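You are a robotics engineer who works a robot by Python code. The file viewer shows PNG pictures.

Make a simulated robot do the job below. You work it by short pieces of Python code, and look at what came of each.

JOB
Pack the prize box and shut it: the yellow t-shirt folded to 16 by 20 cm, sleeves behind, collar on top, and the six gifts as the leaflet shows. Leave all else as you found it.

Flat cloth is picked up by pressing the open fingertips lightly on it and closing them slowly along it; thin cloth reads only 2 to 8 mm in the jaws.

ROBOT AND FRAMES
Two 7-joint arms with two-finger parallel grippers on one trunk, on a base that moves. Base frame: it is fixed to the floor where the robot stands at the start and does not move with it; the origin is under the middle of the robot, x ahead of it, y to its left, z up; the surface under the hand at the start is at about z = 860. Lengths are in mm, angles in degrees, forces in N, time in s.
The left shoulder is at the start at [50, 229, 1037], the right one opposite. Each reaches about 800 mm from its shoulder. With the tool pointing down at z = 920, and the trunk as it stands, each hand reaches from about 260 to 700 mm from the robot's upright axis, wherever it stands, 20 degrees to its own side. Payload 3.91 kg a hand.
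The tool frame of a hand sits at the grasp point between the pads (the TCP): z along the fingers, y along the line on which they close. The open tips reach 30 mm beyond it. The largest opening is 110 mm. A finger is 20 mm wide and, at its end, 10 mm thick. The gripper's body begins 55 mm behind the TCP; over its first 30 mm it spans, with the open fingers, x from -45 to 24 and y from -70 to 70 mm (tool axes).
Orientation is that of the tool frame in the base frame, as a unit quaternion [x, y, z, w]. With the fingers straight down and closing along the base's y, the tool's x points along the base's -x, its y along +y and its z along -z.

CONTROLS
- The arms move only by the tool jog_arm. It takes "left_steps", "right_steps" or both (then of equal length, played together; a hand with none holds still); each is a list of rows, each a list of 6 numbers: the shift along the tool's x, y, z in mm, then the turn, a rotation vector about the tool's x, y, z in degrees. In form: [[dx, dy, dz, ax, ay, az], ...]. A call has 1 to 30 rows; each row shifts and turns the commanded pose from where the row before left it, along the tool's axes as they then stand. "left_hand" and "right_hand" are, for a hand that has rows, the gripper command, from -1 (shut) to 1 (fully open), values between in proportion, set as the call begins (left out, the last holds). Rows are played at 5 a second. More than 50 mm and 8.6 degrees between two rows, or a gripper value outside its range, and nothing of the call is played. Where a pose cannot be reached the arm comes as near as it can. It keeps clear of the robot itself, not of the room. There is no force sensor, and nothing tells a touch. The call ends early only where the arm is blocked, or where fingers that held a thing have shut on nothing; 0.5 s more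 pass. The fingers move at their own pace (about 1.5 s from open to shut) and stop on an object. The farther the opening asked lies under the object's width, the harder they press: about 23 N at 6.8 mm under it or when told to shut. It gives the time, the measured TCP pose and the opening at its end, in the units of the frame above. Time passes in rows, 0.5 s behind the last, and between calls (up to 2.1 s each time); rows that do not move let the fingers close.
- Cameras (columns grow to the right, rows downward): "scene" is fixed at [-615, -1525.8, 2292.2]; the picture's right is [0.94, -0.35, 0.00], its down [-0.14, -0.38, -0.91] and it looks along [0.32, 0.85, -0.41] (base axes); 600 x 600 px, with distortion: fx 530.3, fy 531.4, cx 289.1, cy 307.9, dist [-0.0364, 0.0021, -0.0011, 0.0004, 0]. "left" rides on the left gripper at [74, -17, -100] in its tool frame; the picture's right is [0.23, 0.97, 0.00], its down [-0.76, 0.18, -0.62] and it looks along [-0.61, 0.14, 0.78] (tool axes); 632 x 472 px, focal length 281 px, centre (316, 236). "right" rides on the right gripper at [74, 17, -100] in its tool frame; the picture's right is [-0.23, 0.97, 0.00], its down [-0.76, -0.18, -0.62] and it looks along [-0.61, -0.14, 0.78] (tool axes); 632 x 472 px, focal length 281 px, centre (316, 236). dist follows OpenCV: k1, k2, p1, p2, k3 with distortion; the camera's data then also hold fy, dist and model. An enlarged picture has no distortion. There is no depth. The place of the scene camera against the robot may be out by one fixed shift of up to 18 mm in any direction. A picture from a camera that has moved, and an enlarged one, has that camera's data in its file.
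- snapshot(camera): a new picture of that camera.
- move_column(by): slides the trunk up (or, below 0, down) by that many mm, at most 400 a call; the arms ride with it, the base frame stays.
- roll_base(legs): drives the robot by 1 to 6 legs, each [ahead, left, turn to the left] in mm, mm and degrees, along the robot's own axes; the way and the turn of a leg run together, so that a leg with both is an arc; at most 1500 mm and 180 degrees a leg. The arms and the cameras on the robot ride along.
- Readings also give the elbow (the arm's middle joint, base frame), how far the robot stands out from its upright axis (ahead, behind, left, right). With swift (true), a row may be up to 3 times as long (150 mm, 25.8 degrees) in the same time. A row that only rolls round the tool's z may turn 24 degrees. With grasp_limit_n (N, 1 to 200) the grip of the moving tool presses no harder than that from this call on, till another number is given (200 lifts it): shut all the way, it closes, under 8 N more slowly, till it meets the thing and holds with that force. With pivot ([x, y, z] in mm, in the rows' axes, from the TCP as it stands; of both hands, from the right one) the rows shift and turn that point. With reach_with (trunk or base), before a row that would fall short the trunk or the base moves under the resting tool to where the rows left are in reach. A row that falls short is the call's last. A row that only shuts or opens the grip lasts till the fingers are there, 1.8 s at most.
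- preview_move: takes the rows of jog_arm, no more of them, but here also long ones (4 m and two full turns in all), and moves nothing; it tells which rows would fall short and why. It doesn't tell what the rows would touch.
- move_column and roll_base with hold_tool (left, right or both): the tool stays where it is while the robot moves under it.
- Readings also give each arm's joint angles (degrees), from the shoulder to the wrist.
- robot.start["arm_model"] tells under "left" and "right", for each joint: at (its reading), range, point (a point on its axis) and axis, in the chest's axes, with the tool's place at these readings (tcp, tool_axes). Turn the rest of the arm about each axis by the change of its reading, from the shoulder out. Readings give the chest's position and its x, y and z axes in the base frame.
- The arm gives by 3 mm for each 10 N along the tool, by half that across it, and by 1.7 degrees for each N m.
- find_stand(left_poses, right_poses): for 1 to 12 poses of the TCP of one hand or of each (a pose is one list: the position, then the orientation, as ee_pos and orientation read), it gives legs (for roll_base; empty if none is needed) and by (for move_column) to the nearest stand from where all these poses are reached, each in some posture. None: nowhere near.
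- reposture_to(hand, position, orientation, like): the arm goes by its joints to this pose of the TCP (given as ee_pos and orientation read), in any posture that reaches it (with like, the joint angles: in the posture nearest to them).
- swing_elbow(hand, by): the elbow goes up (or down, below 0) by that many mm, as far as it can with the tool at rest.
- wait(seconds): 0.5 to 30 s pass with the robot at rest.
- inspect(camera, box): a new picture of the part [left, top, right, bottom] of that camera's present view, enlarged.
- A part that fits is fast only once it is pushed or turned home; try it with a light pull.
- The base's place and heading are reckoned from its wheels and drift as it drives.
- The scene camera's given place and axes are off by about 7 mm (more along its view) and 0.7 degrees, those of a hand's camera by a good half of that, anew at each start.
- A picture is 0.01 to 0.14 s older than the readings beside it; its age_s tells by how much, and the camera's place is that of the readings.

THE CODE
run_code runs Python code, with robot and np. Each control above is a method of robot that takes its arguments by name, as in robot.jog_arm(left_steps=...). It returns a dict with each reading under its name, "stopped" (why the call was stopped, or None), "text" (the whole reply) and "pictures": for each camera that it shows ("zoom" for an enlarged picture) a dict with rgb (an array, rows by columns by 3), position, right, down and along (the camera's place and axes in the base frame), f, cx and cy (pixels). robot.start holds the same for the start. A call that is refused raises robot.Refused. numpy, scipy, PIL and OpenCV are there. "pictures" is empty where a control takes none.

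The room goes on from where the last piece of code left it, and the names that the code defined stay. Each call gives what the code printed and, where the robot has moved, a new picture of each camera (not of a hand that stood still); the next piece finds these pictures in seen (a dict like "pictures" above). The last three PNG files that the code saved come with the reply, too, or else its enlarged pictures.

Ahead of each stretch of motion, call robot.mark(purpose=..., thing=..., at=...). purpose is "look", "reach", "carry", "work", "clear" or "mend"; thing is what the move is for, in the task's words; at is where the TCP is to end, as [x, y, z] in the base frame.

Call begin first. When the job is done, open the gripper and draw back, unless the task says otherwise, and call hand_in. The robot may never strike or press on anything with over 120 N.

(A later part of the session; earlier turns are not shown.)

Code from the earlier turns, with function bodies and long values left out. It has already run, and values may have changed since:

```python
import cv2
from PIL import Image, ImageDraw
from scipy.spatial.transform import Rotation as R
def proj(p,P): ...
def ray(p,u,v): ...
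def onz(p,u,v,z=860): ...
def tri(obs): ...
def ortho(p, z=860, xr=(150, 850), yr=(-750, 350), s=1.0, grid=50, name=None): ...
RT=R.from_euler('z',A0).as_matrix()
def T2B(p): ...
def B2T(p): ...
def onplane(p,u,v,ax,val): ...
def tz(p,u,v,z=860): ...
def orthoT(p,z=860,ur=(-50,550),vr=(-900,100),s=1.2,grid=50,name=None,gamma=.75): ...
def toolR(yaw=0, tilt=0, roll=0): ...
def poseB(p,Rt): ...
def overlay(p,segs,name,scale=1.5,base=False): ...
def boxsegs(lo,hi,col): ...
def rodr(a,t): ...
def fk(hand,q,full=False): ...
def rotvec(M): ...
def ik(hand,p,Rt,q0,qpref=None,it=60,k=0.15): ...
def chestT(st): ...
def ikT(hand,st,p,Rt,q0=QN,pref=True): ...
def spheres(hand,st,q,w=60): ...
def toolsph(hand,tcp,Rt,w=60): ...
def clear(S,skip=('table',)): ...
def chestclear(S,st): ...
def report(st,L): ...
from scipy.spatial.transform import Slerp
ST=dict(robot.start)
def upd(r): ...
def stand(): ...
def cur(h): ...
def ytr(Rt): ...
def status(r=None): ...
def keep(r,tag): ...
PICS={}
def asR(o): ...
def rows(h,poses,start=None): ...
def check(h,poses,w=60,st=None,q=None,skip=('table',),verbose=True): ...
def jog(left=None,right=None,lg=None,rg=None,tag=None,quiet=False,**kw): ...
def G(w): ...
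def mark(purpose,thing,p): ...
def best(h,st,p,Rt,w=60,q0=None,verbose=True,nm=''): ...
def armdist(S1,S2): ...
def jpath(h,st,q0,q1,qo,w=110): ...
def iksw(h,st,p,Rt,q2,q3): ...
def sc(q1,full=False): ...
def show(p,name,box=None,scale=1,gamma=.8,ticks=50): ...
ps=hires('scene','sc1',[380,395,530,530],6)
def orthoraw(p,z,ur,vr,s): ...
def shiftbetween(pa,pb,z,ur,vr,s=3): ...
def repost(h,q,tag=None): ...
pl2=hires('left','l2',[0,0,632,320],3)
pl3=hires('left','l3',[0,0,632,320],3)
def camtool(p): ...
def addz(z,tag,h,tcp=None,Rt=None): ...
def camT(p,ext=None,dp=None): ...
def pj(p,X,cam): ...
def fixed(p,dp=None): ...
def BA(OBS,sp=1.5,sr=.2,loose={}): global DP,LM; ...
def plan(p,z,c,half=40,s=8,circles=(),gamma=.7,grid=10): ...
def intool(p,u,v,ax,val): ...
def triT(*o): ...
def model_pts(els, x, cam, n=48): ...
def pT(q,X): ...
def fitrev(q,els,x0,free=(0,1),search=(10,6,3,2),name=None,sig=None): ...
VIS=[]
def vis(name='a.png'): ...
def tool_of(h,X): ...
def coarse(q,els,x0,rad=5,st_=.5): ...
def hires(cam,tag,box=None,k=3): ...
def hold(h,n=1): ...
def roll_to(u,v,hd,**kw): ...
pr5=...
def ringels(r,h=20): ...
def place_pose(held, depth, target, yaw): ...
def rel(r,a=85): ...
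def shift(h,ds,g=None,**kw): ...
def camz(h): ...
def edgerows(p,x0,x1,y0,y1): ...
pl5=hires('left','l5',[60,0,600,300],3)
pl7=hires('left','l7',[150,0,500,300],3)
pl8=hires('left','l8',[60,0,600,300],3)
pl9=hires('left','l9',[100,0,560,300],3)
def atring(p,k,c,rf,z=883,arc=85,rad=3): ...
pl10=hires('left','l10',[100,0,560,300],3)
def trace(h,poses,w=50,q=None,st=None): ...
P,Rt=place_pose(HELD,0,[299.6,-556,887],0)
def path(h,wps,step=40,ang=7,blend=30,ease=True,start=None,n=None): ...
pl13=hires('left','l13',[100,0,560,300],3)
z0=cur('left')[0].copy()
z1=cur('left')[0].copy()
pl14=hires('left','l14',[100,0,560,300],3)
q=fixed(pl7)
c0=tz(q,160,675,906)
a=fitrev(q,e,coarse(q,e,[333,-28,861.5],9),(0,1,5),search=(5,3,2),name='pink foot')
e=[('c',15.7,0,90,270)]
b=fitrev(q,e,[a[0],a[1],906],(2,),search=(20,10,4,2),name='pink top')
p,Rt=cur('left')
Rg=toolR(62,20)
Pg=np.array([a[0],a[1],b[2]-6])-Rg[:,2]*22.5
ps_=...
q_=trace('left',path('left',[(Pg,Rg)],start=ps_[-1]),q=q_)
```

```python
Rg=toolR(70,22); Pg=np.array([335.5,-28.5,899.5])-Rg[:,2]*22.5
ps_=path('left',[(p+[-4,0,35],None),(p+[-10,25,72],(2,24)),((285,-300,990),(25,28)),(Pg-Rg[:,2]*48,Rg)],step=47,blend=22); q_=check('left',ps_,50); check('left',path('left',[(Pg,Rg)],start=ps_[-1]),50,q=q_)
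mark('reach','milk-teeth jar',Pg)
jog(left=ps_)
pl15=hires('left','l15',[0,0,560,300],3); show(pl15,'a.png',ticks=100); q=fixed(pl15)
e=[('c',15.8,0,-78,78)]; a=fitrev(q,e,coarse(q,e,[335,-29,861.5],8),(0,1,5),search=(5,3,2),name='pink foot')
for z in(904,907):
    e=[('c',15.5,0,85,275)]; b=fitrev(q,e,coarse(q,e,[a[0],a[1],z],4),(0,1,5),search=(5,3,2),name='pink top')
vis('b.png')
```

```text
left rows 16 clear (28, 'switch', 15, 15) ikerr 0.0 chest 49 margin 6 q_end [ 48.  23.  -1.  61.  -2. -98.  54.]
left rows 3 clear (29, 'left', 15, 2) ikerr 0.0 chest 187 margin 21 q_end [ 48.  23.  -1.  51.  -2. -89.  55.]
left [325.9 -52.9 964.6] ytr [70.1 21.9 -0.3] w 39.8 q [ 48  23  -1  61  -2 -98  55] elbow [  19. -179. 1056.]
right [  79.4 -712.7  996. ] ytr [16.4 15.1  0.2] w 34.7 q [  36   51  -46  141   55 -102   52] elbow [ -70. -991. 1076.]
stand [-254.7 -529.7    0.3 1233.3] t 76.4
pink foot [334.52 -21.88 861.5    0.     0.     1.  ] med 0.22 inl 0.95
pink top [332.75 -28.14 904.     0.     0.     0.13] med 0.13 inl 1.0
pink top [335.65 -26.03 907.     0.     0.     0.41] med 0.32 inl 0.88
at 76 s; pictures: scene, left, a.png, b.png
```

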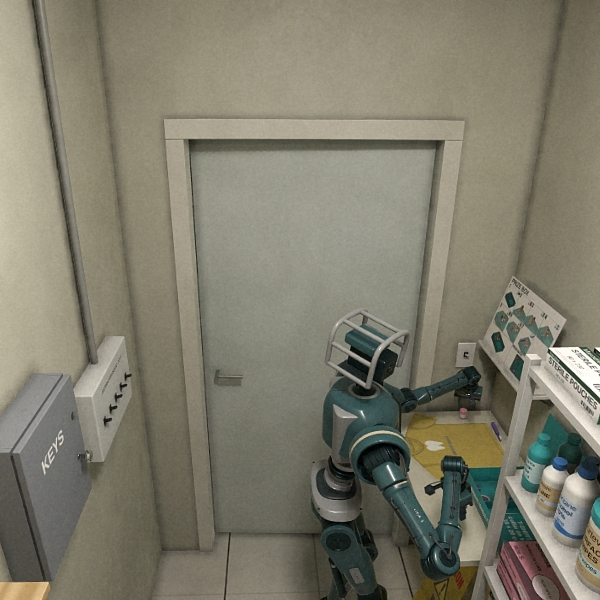

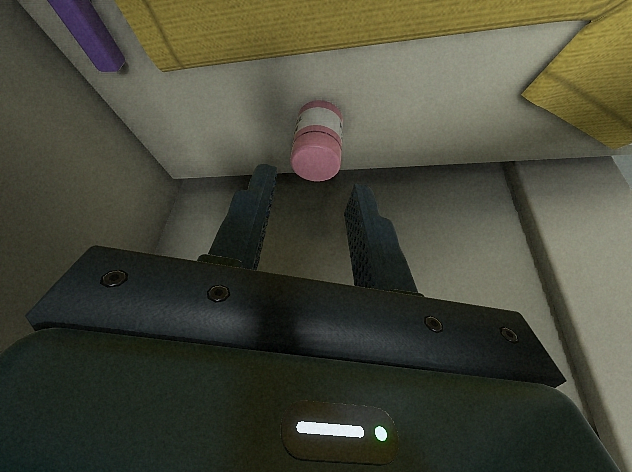

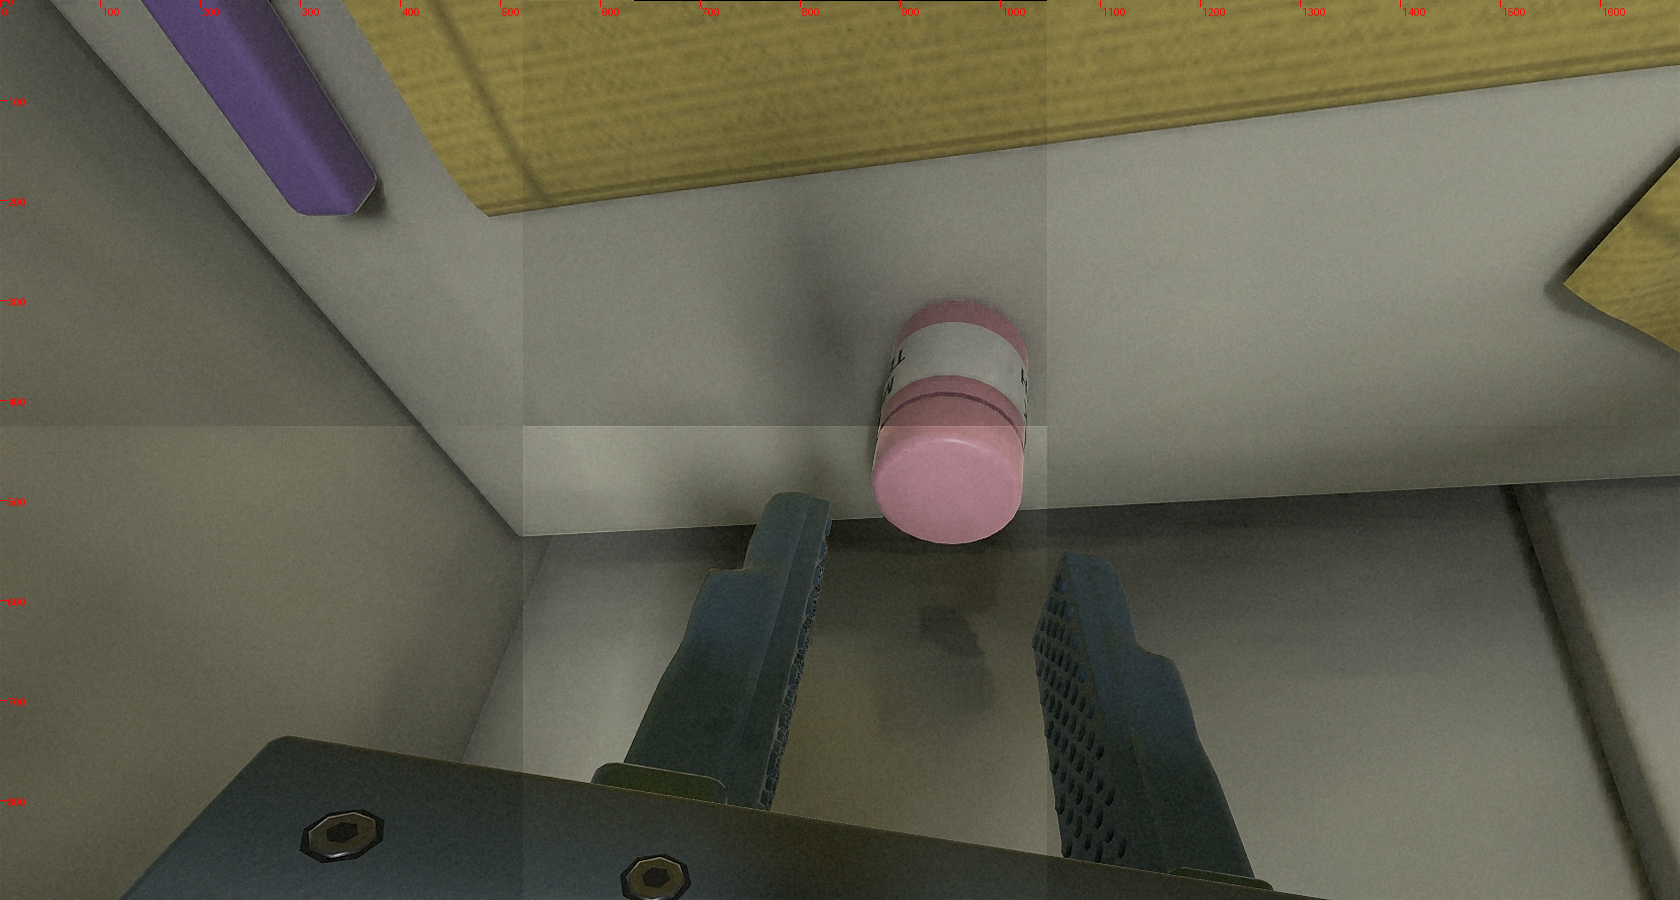

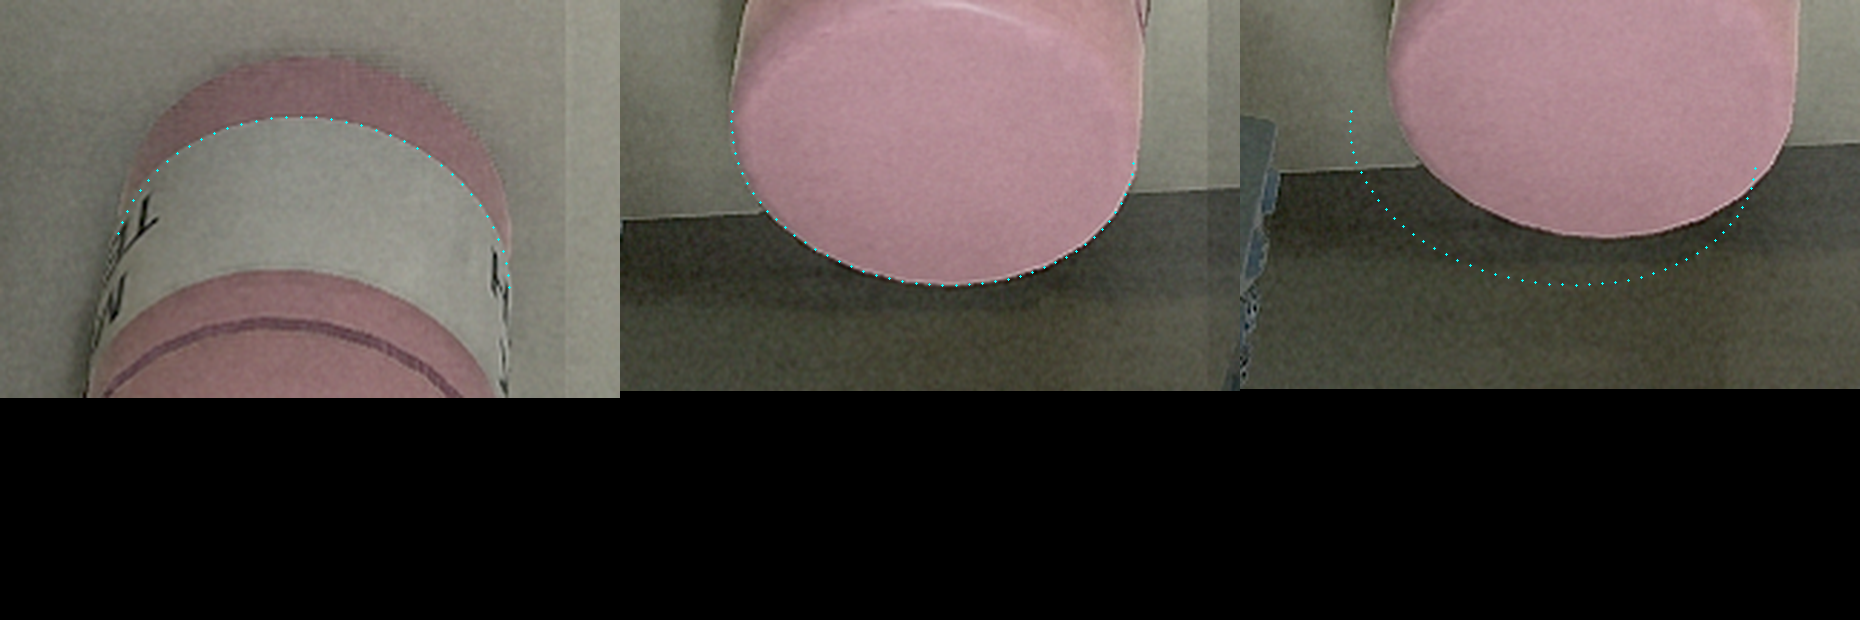

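```python
Pg=np.array([332.9,-28.1,898.5])-Rg[:,2]*22.5
mark('reach','milk-teeth jar',Pg)
jog(left=path('left',[(Pg,Rg)],step=25),lg=G(52),quiet=True)
r=upd(robot.jog_arm(left_steps=[[0]*6],left_hand=-1)); status(r)
pl16=hires('left','l16',[0,0,500,300],3); q=fixed(pl16); show(pl16,'a.png',ticks=100)
e=[('c',15.8,0,-75,75)]; a=fitrev(q,e,coarse(q,e,[333,-28,861.5],2.5),(0,1,5),search=(4,3,2),name='pink foot')
e=[('c',15.6,0,105,255)]; b=fitrev(q,e,coarse(q,e,[332.8,-28.1,904],3),(0,1),search=(5,3,2),name='pink top'); vis('b.png')
```

```text
left [330.8 -36.9 919.4] ytr [70.  22.1  0.1] w 30.6 q [ 48  23  -1  52  -2 -89  55] elbow [  19. -180. 1056.]
right [  79.5 -712.7  996. ] ytr [16.4 15.1  0.2] w 34.7 q [  36   51  -46  141   55 -102   52] elbow [ -70. -991. 1076.]
stand [-254.6 -529.8    0.3 1233.3] t 78.4
pink foot [333.12 -28.31 861.5    0.     0.     0.24] med 0.1 inl 1.0
pink top [332.79 -28.58 904.     0.     0.     0.  ] med 0.25 inl 1.0
at 78 s; pictures: scene, left, a.png, b.png
```

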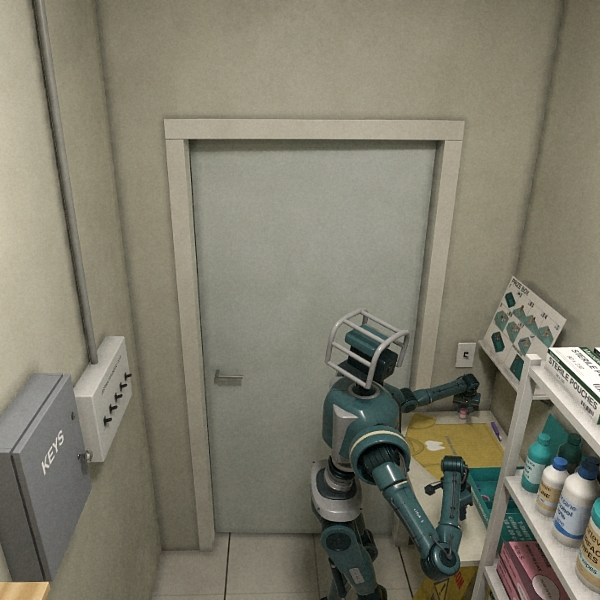

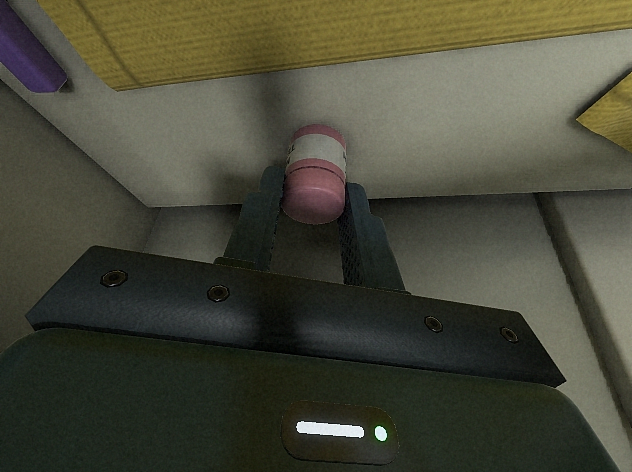

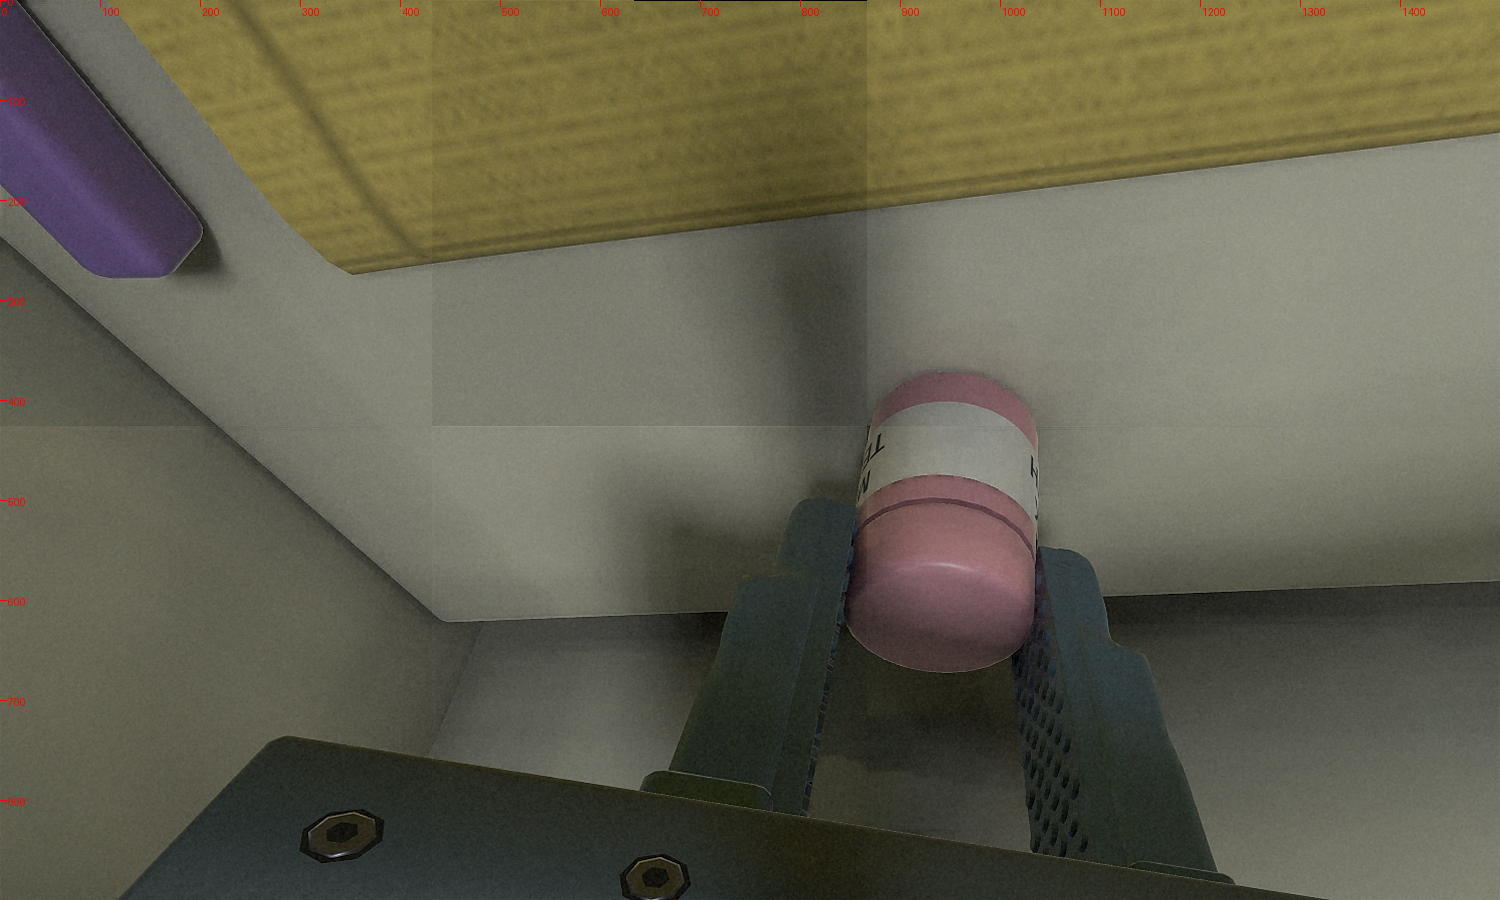

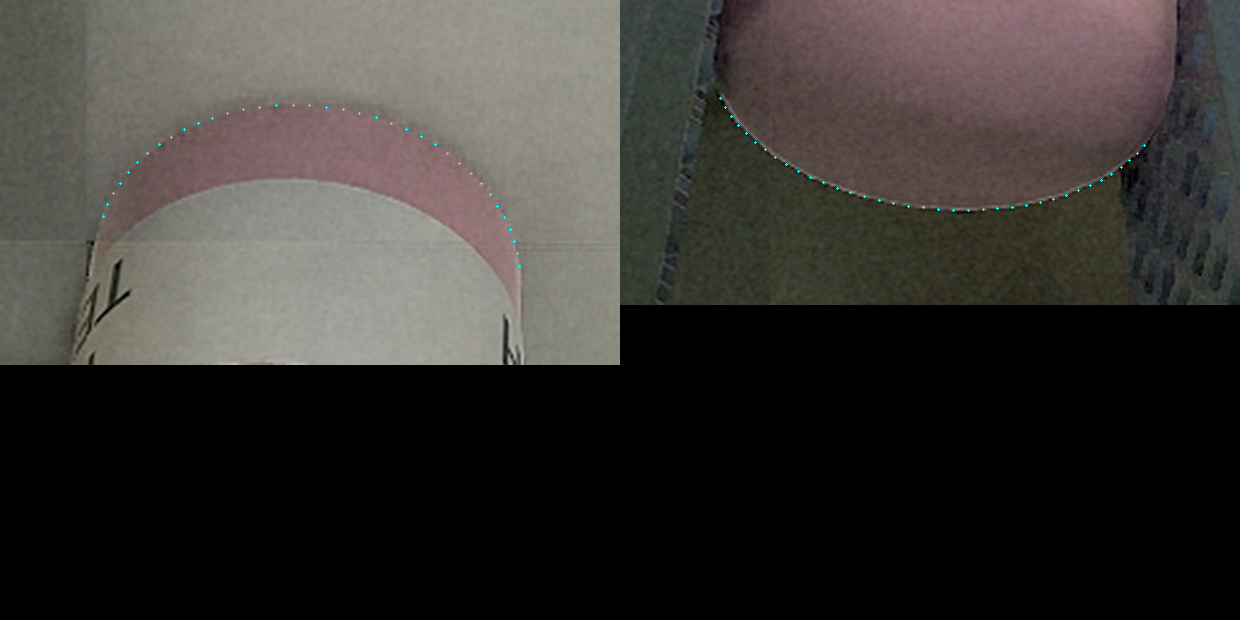

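```python
foot=pl16['Rt'].T@(a[:3]-pl16['tcp']); HELD=dict(c=foot,ax=pl16['Rt'].T@np.array([0,0,1.]),tilt=22); print(foot)
P,Rt=place_pose(HELD,0,[243.4,-555.55,887],0); p,_=cur('left'); print(P,ytr(Rt))
ps_=path('left',[(p+[-3,-10,30],None),((295,-200,990),(40,27)),((255,-430,1010),(6,29)),(P+[6,14,60],(0,24)),(P+[2,0,28],Rt),(P,Rt)],step=47,blend=20); q_=check('left',ps_,32)
print([(p_+R_@foot).round().tolist() for p_,R_ in ps_]); print(armdist(spheres('left',stand(),q_,32),spheres('right',stand(),ST['right_joint angles'],35)))
mark('carry','milk-teeth jar',P-[0,0,21])
jog(left=ps_)
pl17=hires('left','l17',[0,0,632,300],3); show(pl17,'a.png',ticks=100)
```

```text
[13.94 -0.23 56.61]
[ 235.02 -555.45  944.69] [ 0.   22.1   0.13]
left rows 16 clear (36, 'switch', 11, 0) ikerr 0.0 chest 25 margin 4 q_end [  34.   -9.  -40.   89.    1. -104.   41.]
[[331.0, -37.0, 882.0], [327.0, -61.0, 898.0], [321.0, -95.0, 907.0], [315.0, -130.0, 917.0], [310.0, -165.0, 926.0], [304.0, -204.0, 934.0], [297.0, -251.0, 938.0], [290.0, -298.0, 942.0], [283.0, -346.0, 947.0], [276.0, -393.0, 951.0], [268.0, -441.0, 953.0], [260.0, -488.0, 950.0], [252.0, -533.0, 945.0], [247.0, -552.0, 921.0], [244.0, -556.0, 899.0], [243.0, -556.0, 887.0]]
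66
left [ 233.  -554.8  944.4] ytr [-0.  22.1  0.1] w 30.6 q [  34   -9  -41   90    1 -104   41] elbow [ -24. -360.  988.]
right [  79.5 -712.6  996.1] ytr [16.4 15.1  0.2] w 34.7 q [  36   51  -45  141   56 -103   52] elbow [ -69. -991. 1076.]
stand [-254.6 -529.8    0.3 1232.8] t 82.0
at 82 s; pictures: scene, left, a.png
```

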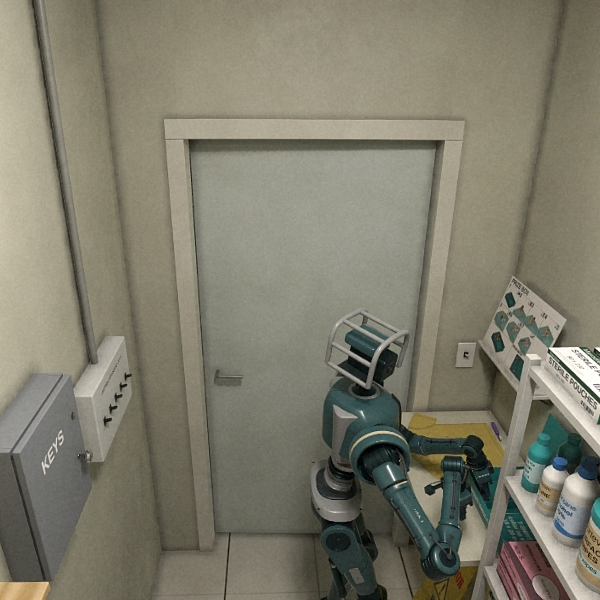

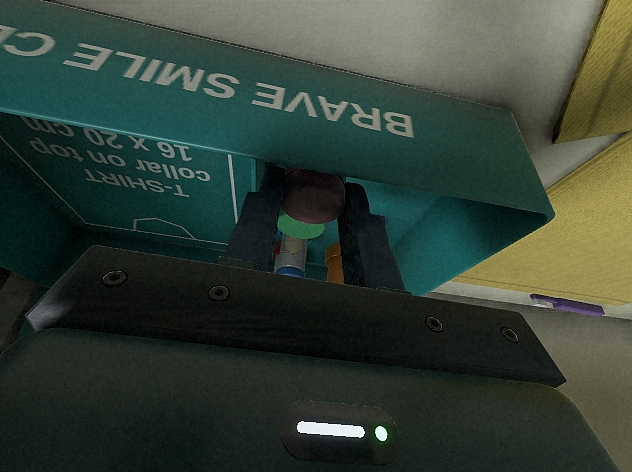

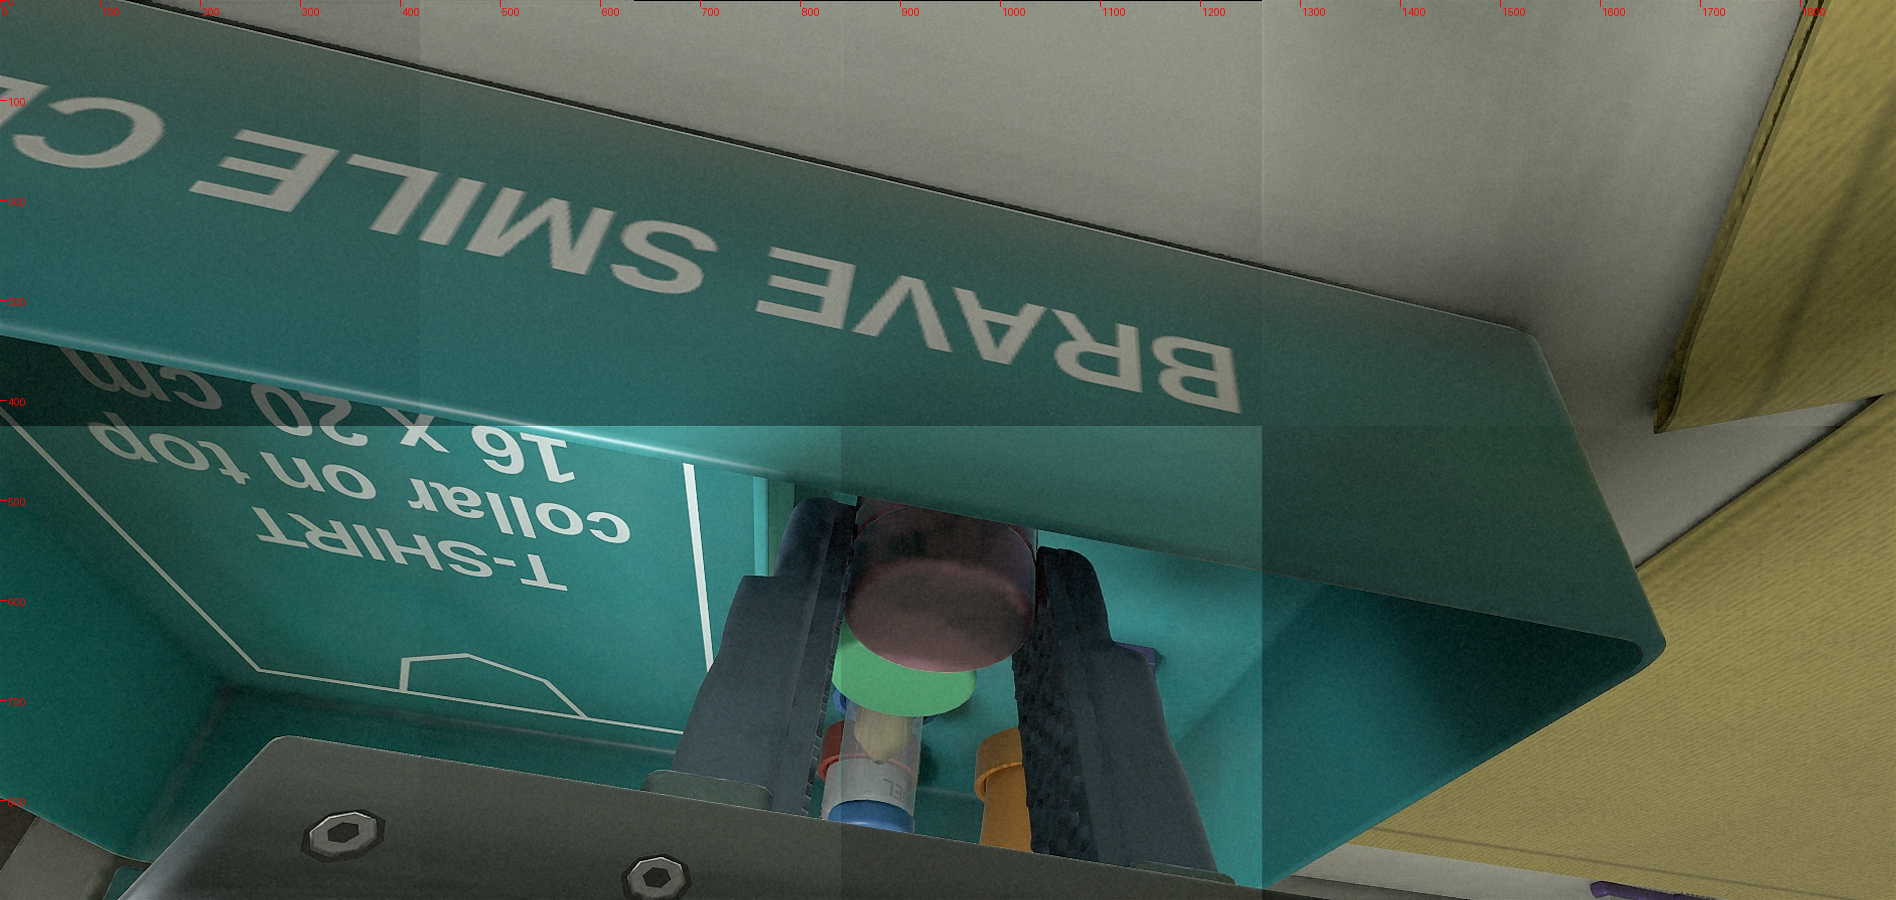

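```python
def shift2(pa,pb,z,ur,vr,s=4,m=6):
    a=orthoraw(pa,z,ur,vr,s);b=orthoraw(pb,z,ur,vr,s)
    hp=lambda x: cv2.GaussianBlur(x,(0,0),1.5)-cv2.GaussianBlur(x,(0,0),8)
    a=hp(a);b=hp(b); m=int(m*s); c=cv2.matchTemplate(b,a[m:-m,m:-m],cv2.TM_CCOEFF_NORMED); i,j=np.unravel_index(c.argmax(),c.shape)
    return np.round([-(i-m)/s,-(j-m)/s,c.max()],2)
q13,q14,q17=fixed(pl13),fixed(pl14),fixed(pl17)
for qq in(q13,q14): print(shift2(qq,q17,866.8,(295,350),(-675,-600)))
print('wall inner top edge',tz(q14,500,66,935),tz(q14,1100,218,935),'|',tz(q17,700,466,935),tz(q17,1150,552,935))
print('divider',tz(q14,425,60,908),tz(q17,767,490,908))
e=[('c',17.4,0,105,255)]; 
for qq in(q14,q17): fitrev(qq,e,coarse(qq,e,[299.6,-555,905.7],3),(0,1),search=(4,3,2),name='floss top')
print('foot',pl17['tcp']+pl17['Rt']@foot); vis()
```

```text
[0.5  1.   0.98]
[0.75 1.   0.97]
wall inner top edge [ 209.6 -577.1  935. ] [ 208.6 -542.1  935. ] | [ 208.8 -590.7  935. ] [ 207.3 -531.9  935. ]
divider [ 223.7 -587.   908. ] [ 240.8 -586.7  908. ]
floss top [ 299.11 -554.41  905.7     0.      0.      0.  ] med 0.26 inl 0.9
floss top [ 299.49 -553.67  905.7     0.      0.      0.  ] med 0.22 inl 1.0
foot [ 241.29 -555.09  886.25]
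at 82 s; pictures: a.png
```

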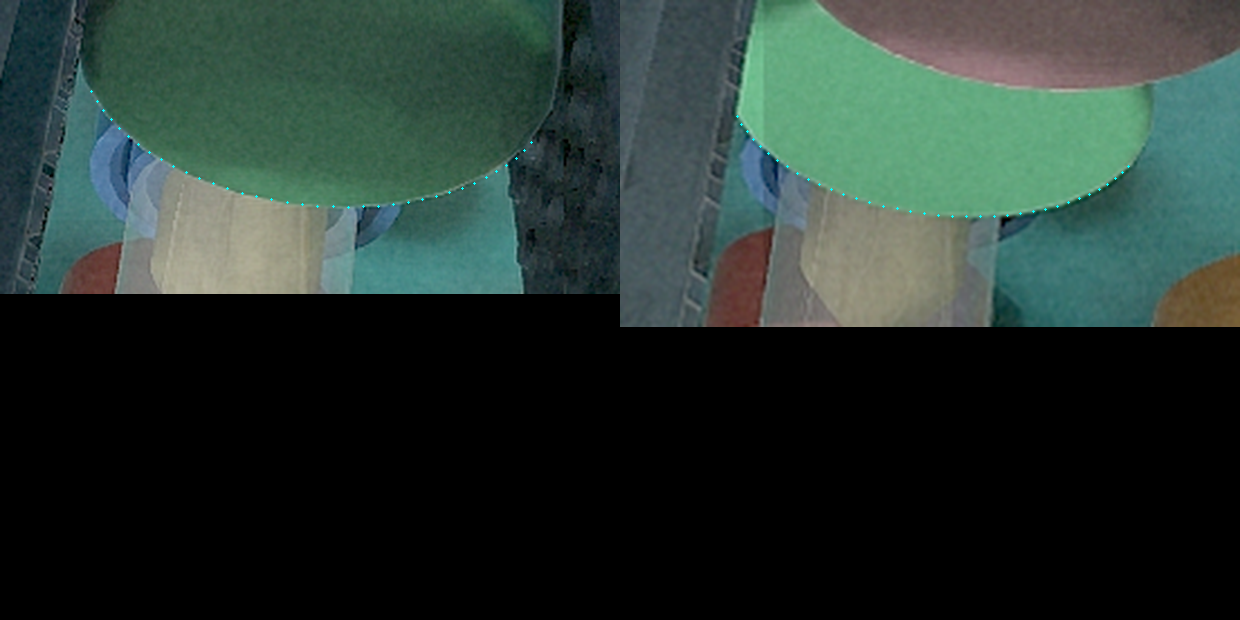

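```python
z0=cur('left')[0].copy()
mark('work','milk-teeth jar',z0-[0,0,20])
shift('left',[(2.3,.2,-2),(0,0,-3),(0,0,-4),(0,0,-4.5),(0,0,-4),(0,0,-3.5),(0,0,-2.2),(0,0,-1.3)],quiet=True)
z1=cur('left')[0].copy(); print('moved',z1-z0,'of 24.5')
pl18=hires('left','l18',[150,100,480,300],3); show(pl18,'a.png',ticks=100); q=fixed(pl18)
e=[('c',15.6,0,105,255)]; xs=pl18['tcp']+pl18['Rt']@(foot+HELD['ax']*42.5); print(xs); fitrev(q,e,xs,(0,1),search=(5,3,2),name='pink top'); VIS.clear()
```

```text
moved [  2.94   0.36 -20.3 ] of 24.5
[ 244.14 -554.91  908.67]
pink top [ 243.8  -554.51  908.67    0.      0.      0.  ] med 0.24 inl 0.95
at 84 s; pictures: scene, left, a.png
```

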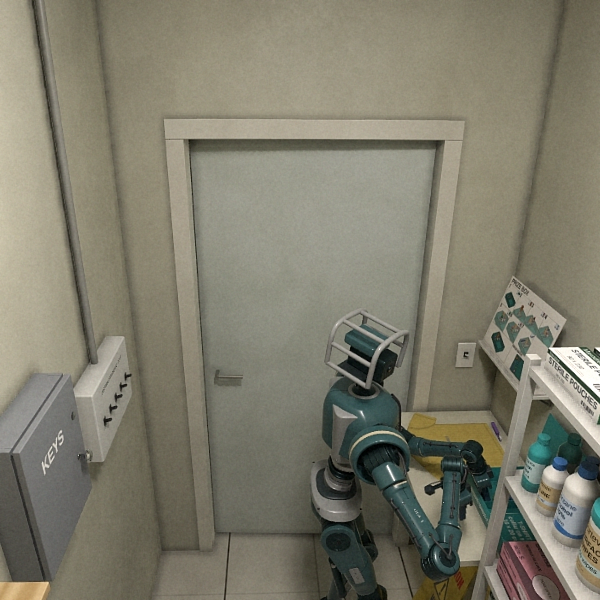

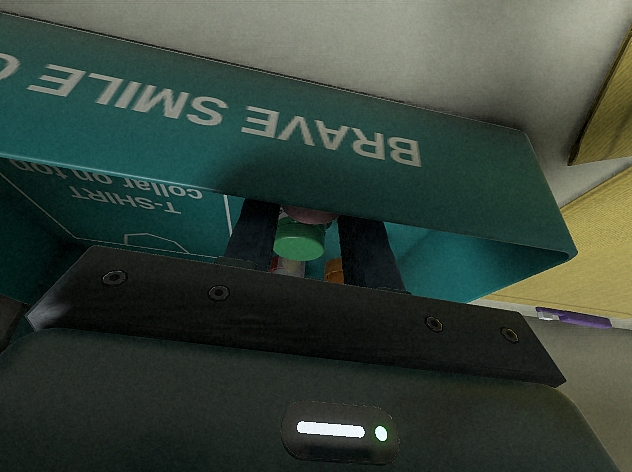

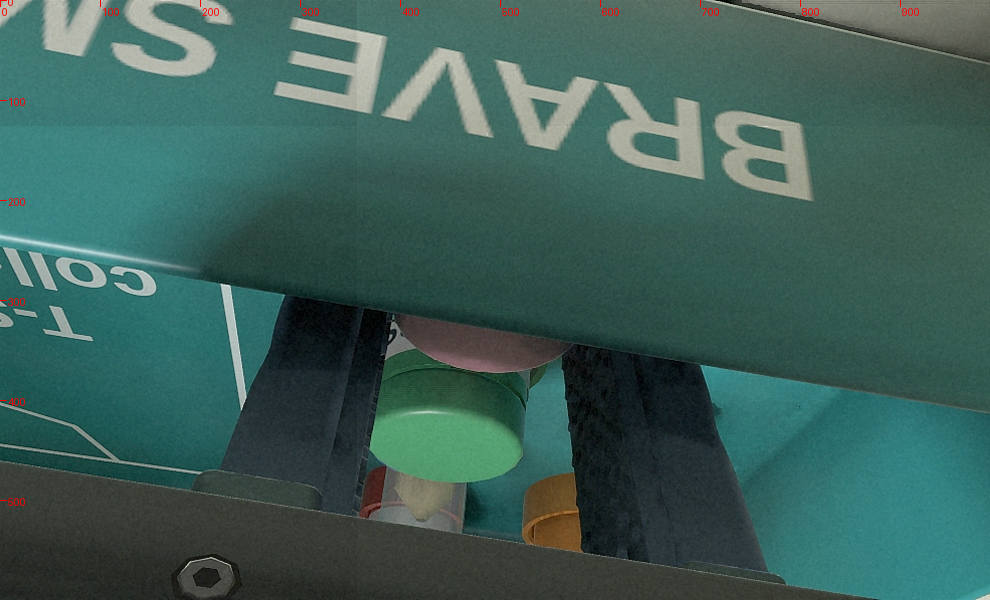

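```python
mark('clear','milk-teeth jar',z1+[0,0,60])
shift('left',[(0,0,3.8)],quiet=True)
shift('left',[(0,0,0)],g=G(37),quiet=True)
q8,q9,q10,q15,q16=[fixed(x) for x in(pl8,pl9,pl10,pl15,pl16)]
print('far holder')
print(triT((q9,974,172),(q10,1003,248),(q13,870,508)),'near-right floor corner')
print(triT((q9,1112,220),(q10,1156,309),(q13,963,563)),'left wall near top outer')
print(triT((q9,990,210),(q10,1020,295),(q13,873,550)),'right wall near top')
print(triT((q9,926,371),(q10,946,457),(q13,824,636)),'far right top')
print(triT((q9,1034,380),(q10,1065,467),(q13,906,641)),'far left top')
print(triT((q9,1043,190),(q10,1076,274),(q13,915,526)),'bed near edge')
print('near holder',triT((q13,1076,260),(q14,1097,349),(q8,842,103)),triT((q13,1190,289),(q14,1219,379),(q8,931,111)),triT((q13,1135,248),(q14,1160,334),(q8,885,90)))
Image.fromarray(np.hstack([plan(q8,877,(285,-493),85,5),plan(q13,877,(285,-493),85,5)])).save('a.png')
I=[np.array(orthoT(qq,zz,(420,510),(-240,-60),5,grid=10)) for qq,zz in((fixed(ps) if False else ps,872),(fixed(pl2),872),(q15,872),(fixed(pr5),872))]
Image.fromarray(np.vstack([np.hstack(I[:2]),np.hstack(I[2:])])).save('b.png')
z=robot.inspect(camera='scene',box=[485,415,510,445])['pictures']['zoom']; Image.fromarray(z['rgb']).save('c.png')
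```

```text
far holder
(array([ 319.1, -503.1,  869. ]), array([0.7, 0.5, 1.1])) near-right floor corner
(array([ 319.9, -480.6,  878.7]), array([0.6, 0.4, 1. ])) left wall near top outer
(array([ 319.2, -502.3,  881.2]), array([0.3, 0.4, 0.5])) right wall near top
(array([ 345.8, -503.7,  886.9]), array([0.7, 0.8, 1.2])) far right top
(array([ 349.9, -479.8,  880.4]), array([0.9, 0.5, 1.3])) far left top
(array([ 320.9, -490.8,  869.8]), array([0.3, 0.5, 0.6])) bed near edge
near holder (array([ 250.3, -501.2,  880.4]), array([0.1, 0.4, 0.4])) (array([ 249.9, -482. ,  880.4]), array([0. , 0.2, 0.3])) (array([ 248.2, -492.3,  877. ]), array([0.2, 0.5, 0.6]))
at 85 s; pictures: scene, left, a.png, b.png, c.png
```

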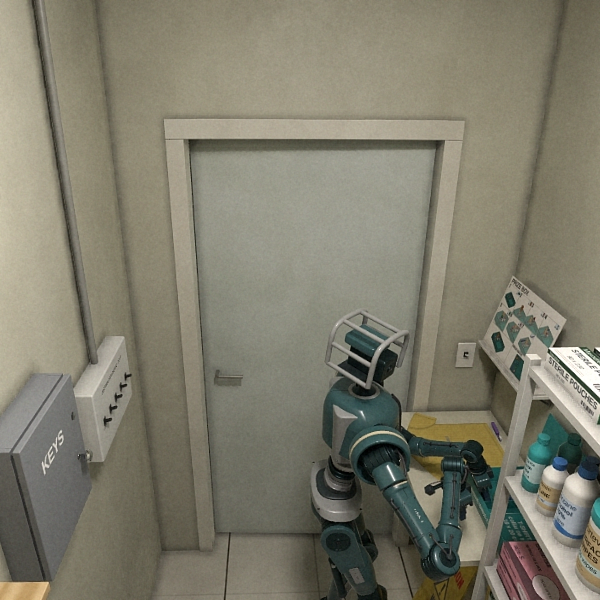

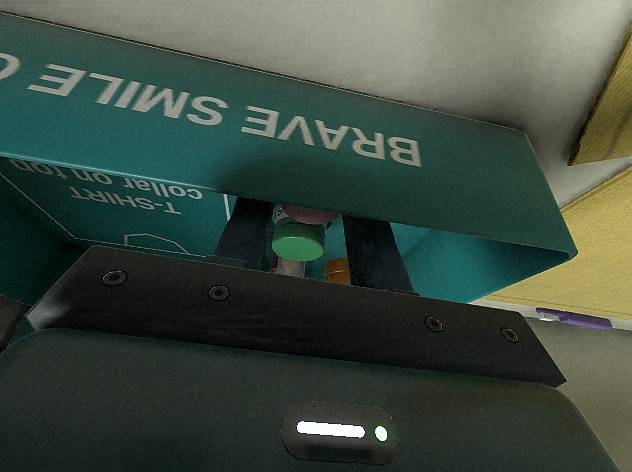

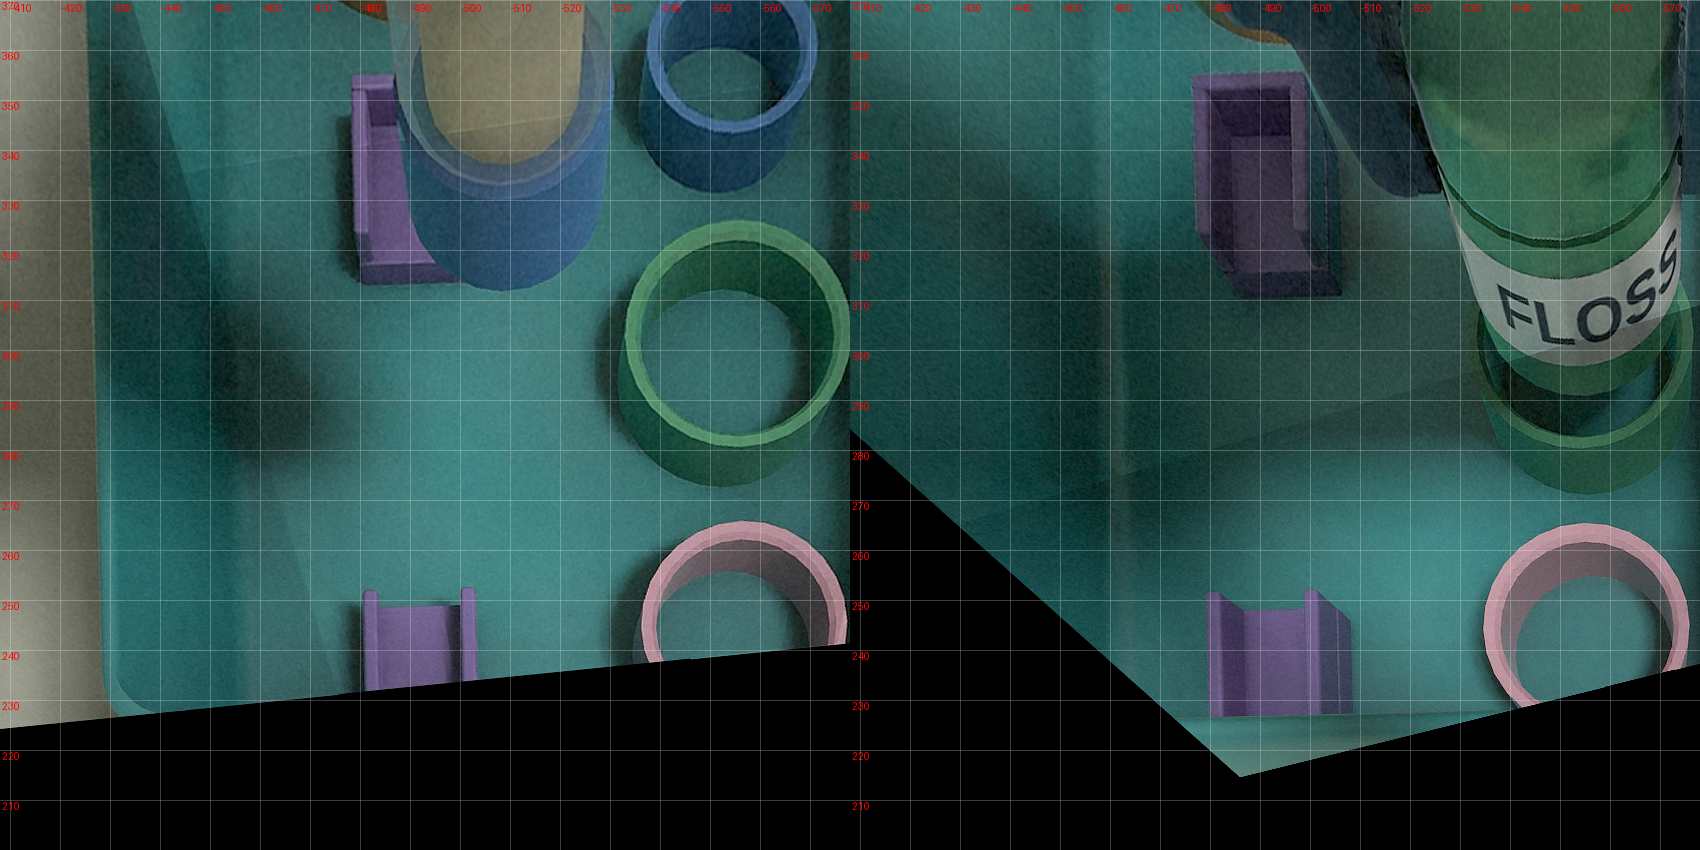

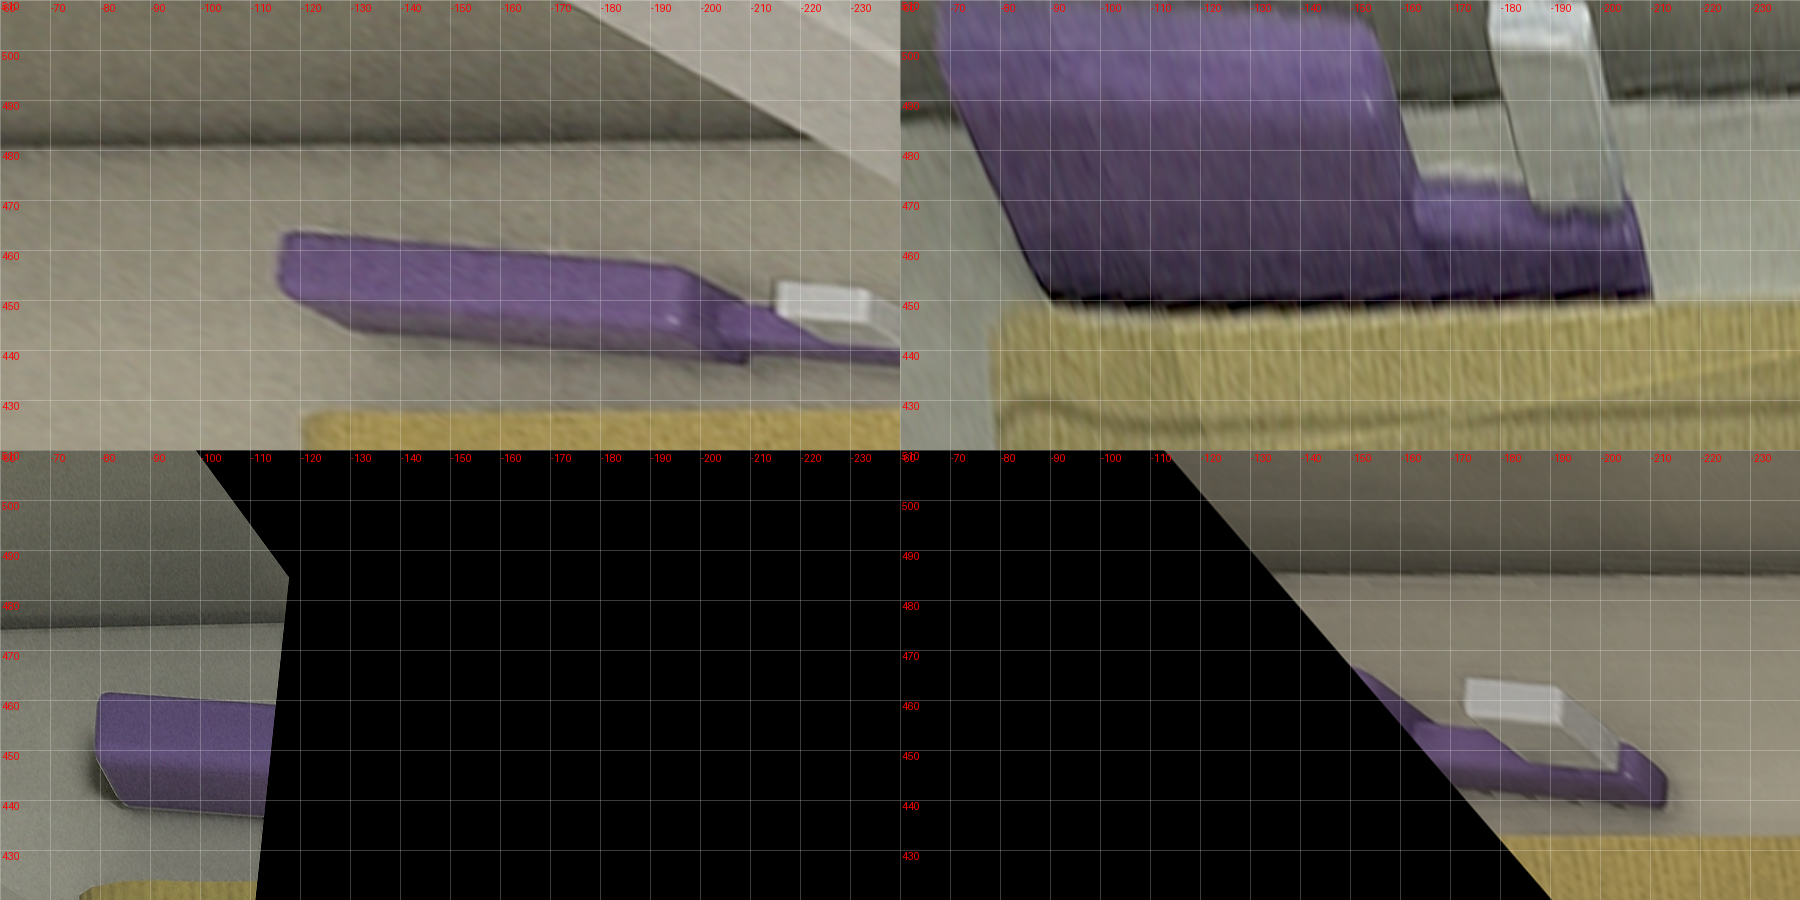

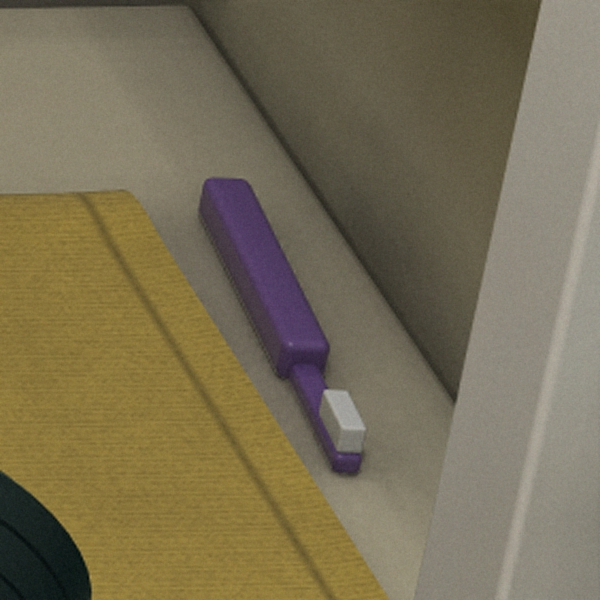

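```python
for uv in[(548,262),(88,330),(33,408),(630,352),(15,432),(590,364)]: print('plate',uv,intool(PICS['s0_r'],*uv,0,24))
for uv in[(95,246),(28,322),(515,309),(566,381),(40,329),(560,389)]: print('plate L',uv,intool(PICS['s0_l'],*uv,0,24))
def vline(obs):
    A=np.zeros((2,2));b=np.zeros(2)
    for q,u,v in obs:
        o=B2T(q['position'])[:2]; d=(RT.T@ray(q,u,v))[:2]; d/=np.linalg.norm(d); M=np.eye(2)-np.outer(d,d); A+=M;b+=M@o
    return np.linalg.solve(A,b).round(1)
q5=fixed(pl5)
print('corner',vline([(q15,550,538),(q15,465,760),(q16,480,626),(q16,432,750),(q5,330,635),(q5,281,760),(fixed(pl3),1085,690),(fixed(pl3),1076,850),(fixed(pl2),1012,290),(fixed(pl2),1045,800)]))
print('table corner',tz(q15,522,535,861.5),tz(q16,444,621,861.5),tz(q5,295,638,861.5),'back edge',tz(q15,55,0,861.5),tz(q16,0,238,861.5))
print('hem corner',triT((q15,489,216),(q16,353,274),(q5,176,422)),'hem',tz(q15,342,0,865),tz(q16,118,0,865))
print('handle end top far',triT((q15,300,213),(q16,100,276),(q5,52,445)),'top near',triT((q15,355,213),(q16,167,277),(q5,85,441)),'bottom near',triT((q15,376,182),(q16,203,232),(q5,102,415)))
zz=robot.inspect(camera='left',box=[520,290,625,340])['pictures']['zoom']; Image.fromarray(zz['rgb']).save('a.png')
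zz=robot.inspect(camera='scene',box=[445,415,520,490])['pictures']['zoom']; Image.fromarray(zz['rgb']).save('b.png')
```

```text
plate (548, 262) [ 24.   53.4 -54.3]
plate (88, 330) [ 24.  -53.2 -54.6]
plate (33, 408) [ 24.  -53.1 -72.4]
plate (630, 352) [ 24.   53.4 -73.2]
plate (15, 432) [ 24.  -53.4 -76.5]
plate (590, 364) [ 24.   47.3 -74.3]
plate L (95, 246) [ 24.  -53.1 -55.1]
plate L (28, 322) [ 24.  -52.5 -74.1]
plate L (515, 309) [ 24.   51.9 -54.1]
plate L (566, 381) [ 24.   52.7 -73.1]
plate L (40, 329) [ 24.  -50.1 -75.1]
plate L (560, 389) [ 24.   49.6 -75.1]
corner [480.4  36.3]
table corner [481.9  27.  861.5] [482.6  26.7 861.5] [485.7  25.5 861.5] back edge [ 485.9 -113.9  861.5] [486.6 -81.9 861.5]
hem corner (array([421. , -75.9, 870.7]), array([0.8, 0.8, 0.8])) hem [ 429.2 -109.3  865. ] [ 428.1 -109.5  865. ]
handle end top far (array([450.5, -85.3, 881.4]), array([0.8, 1.2, 1.2])) top near (array([439.7, -84. , 881.3]), array([0.6, 0.8, 0.7])) bottom near (array([440.5, -84. , 870.3]), array([0.7, 0.9, 0.8]))
at 85 s; pictures: a.png, b.png
```

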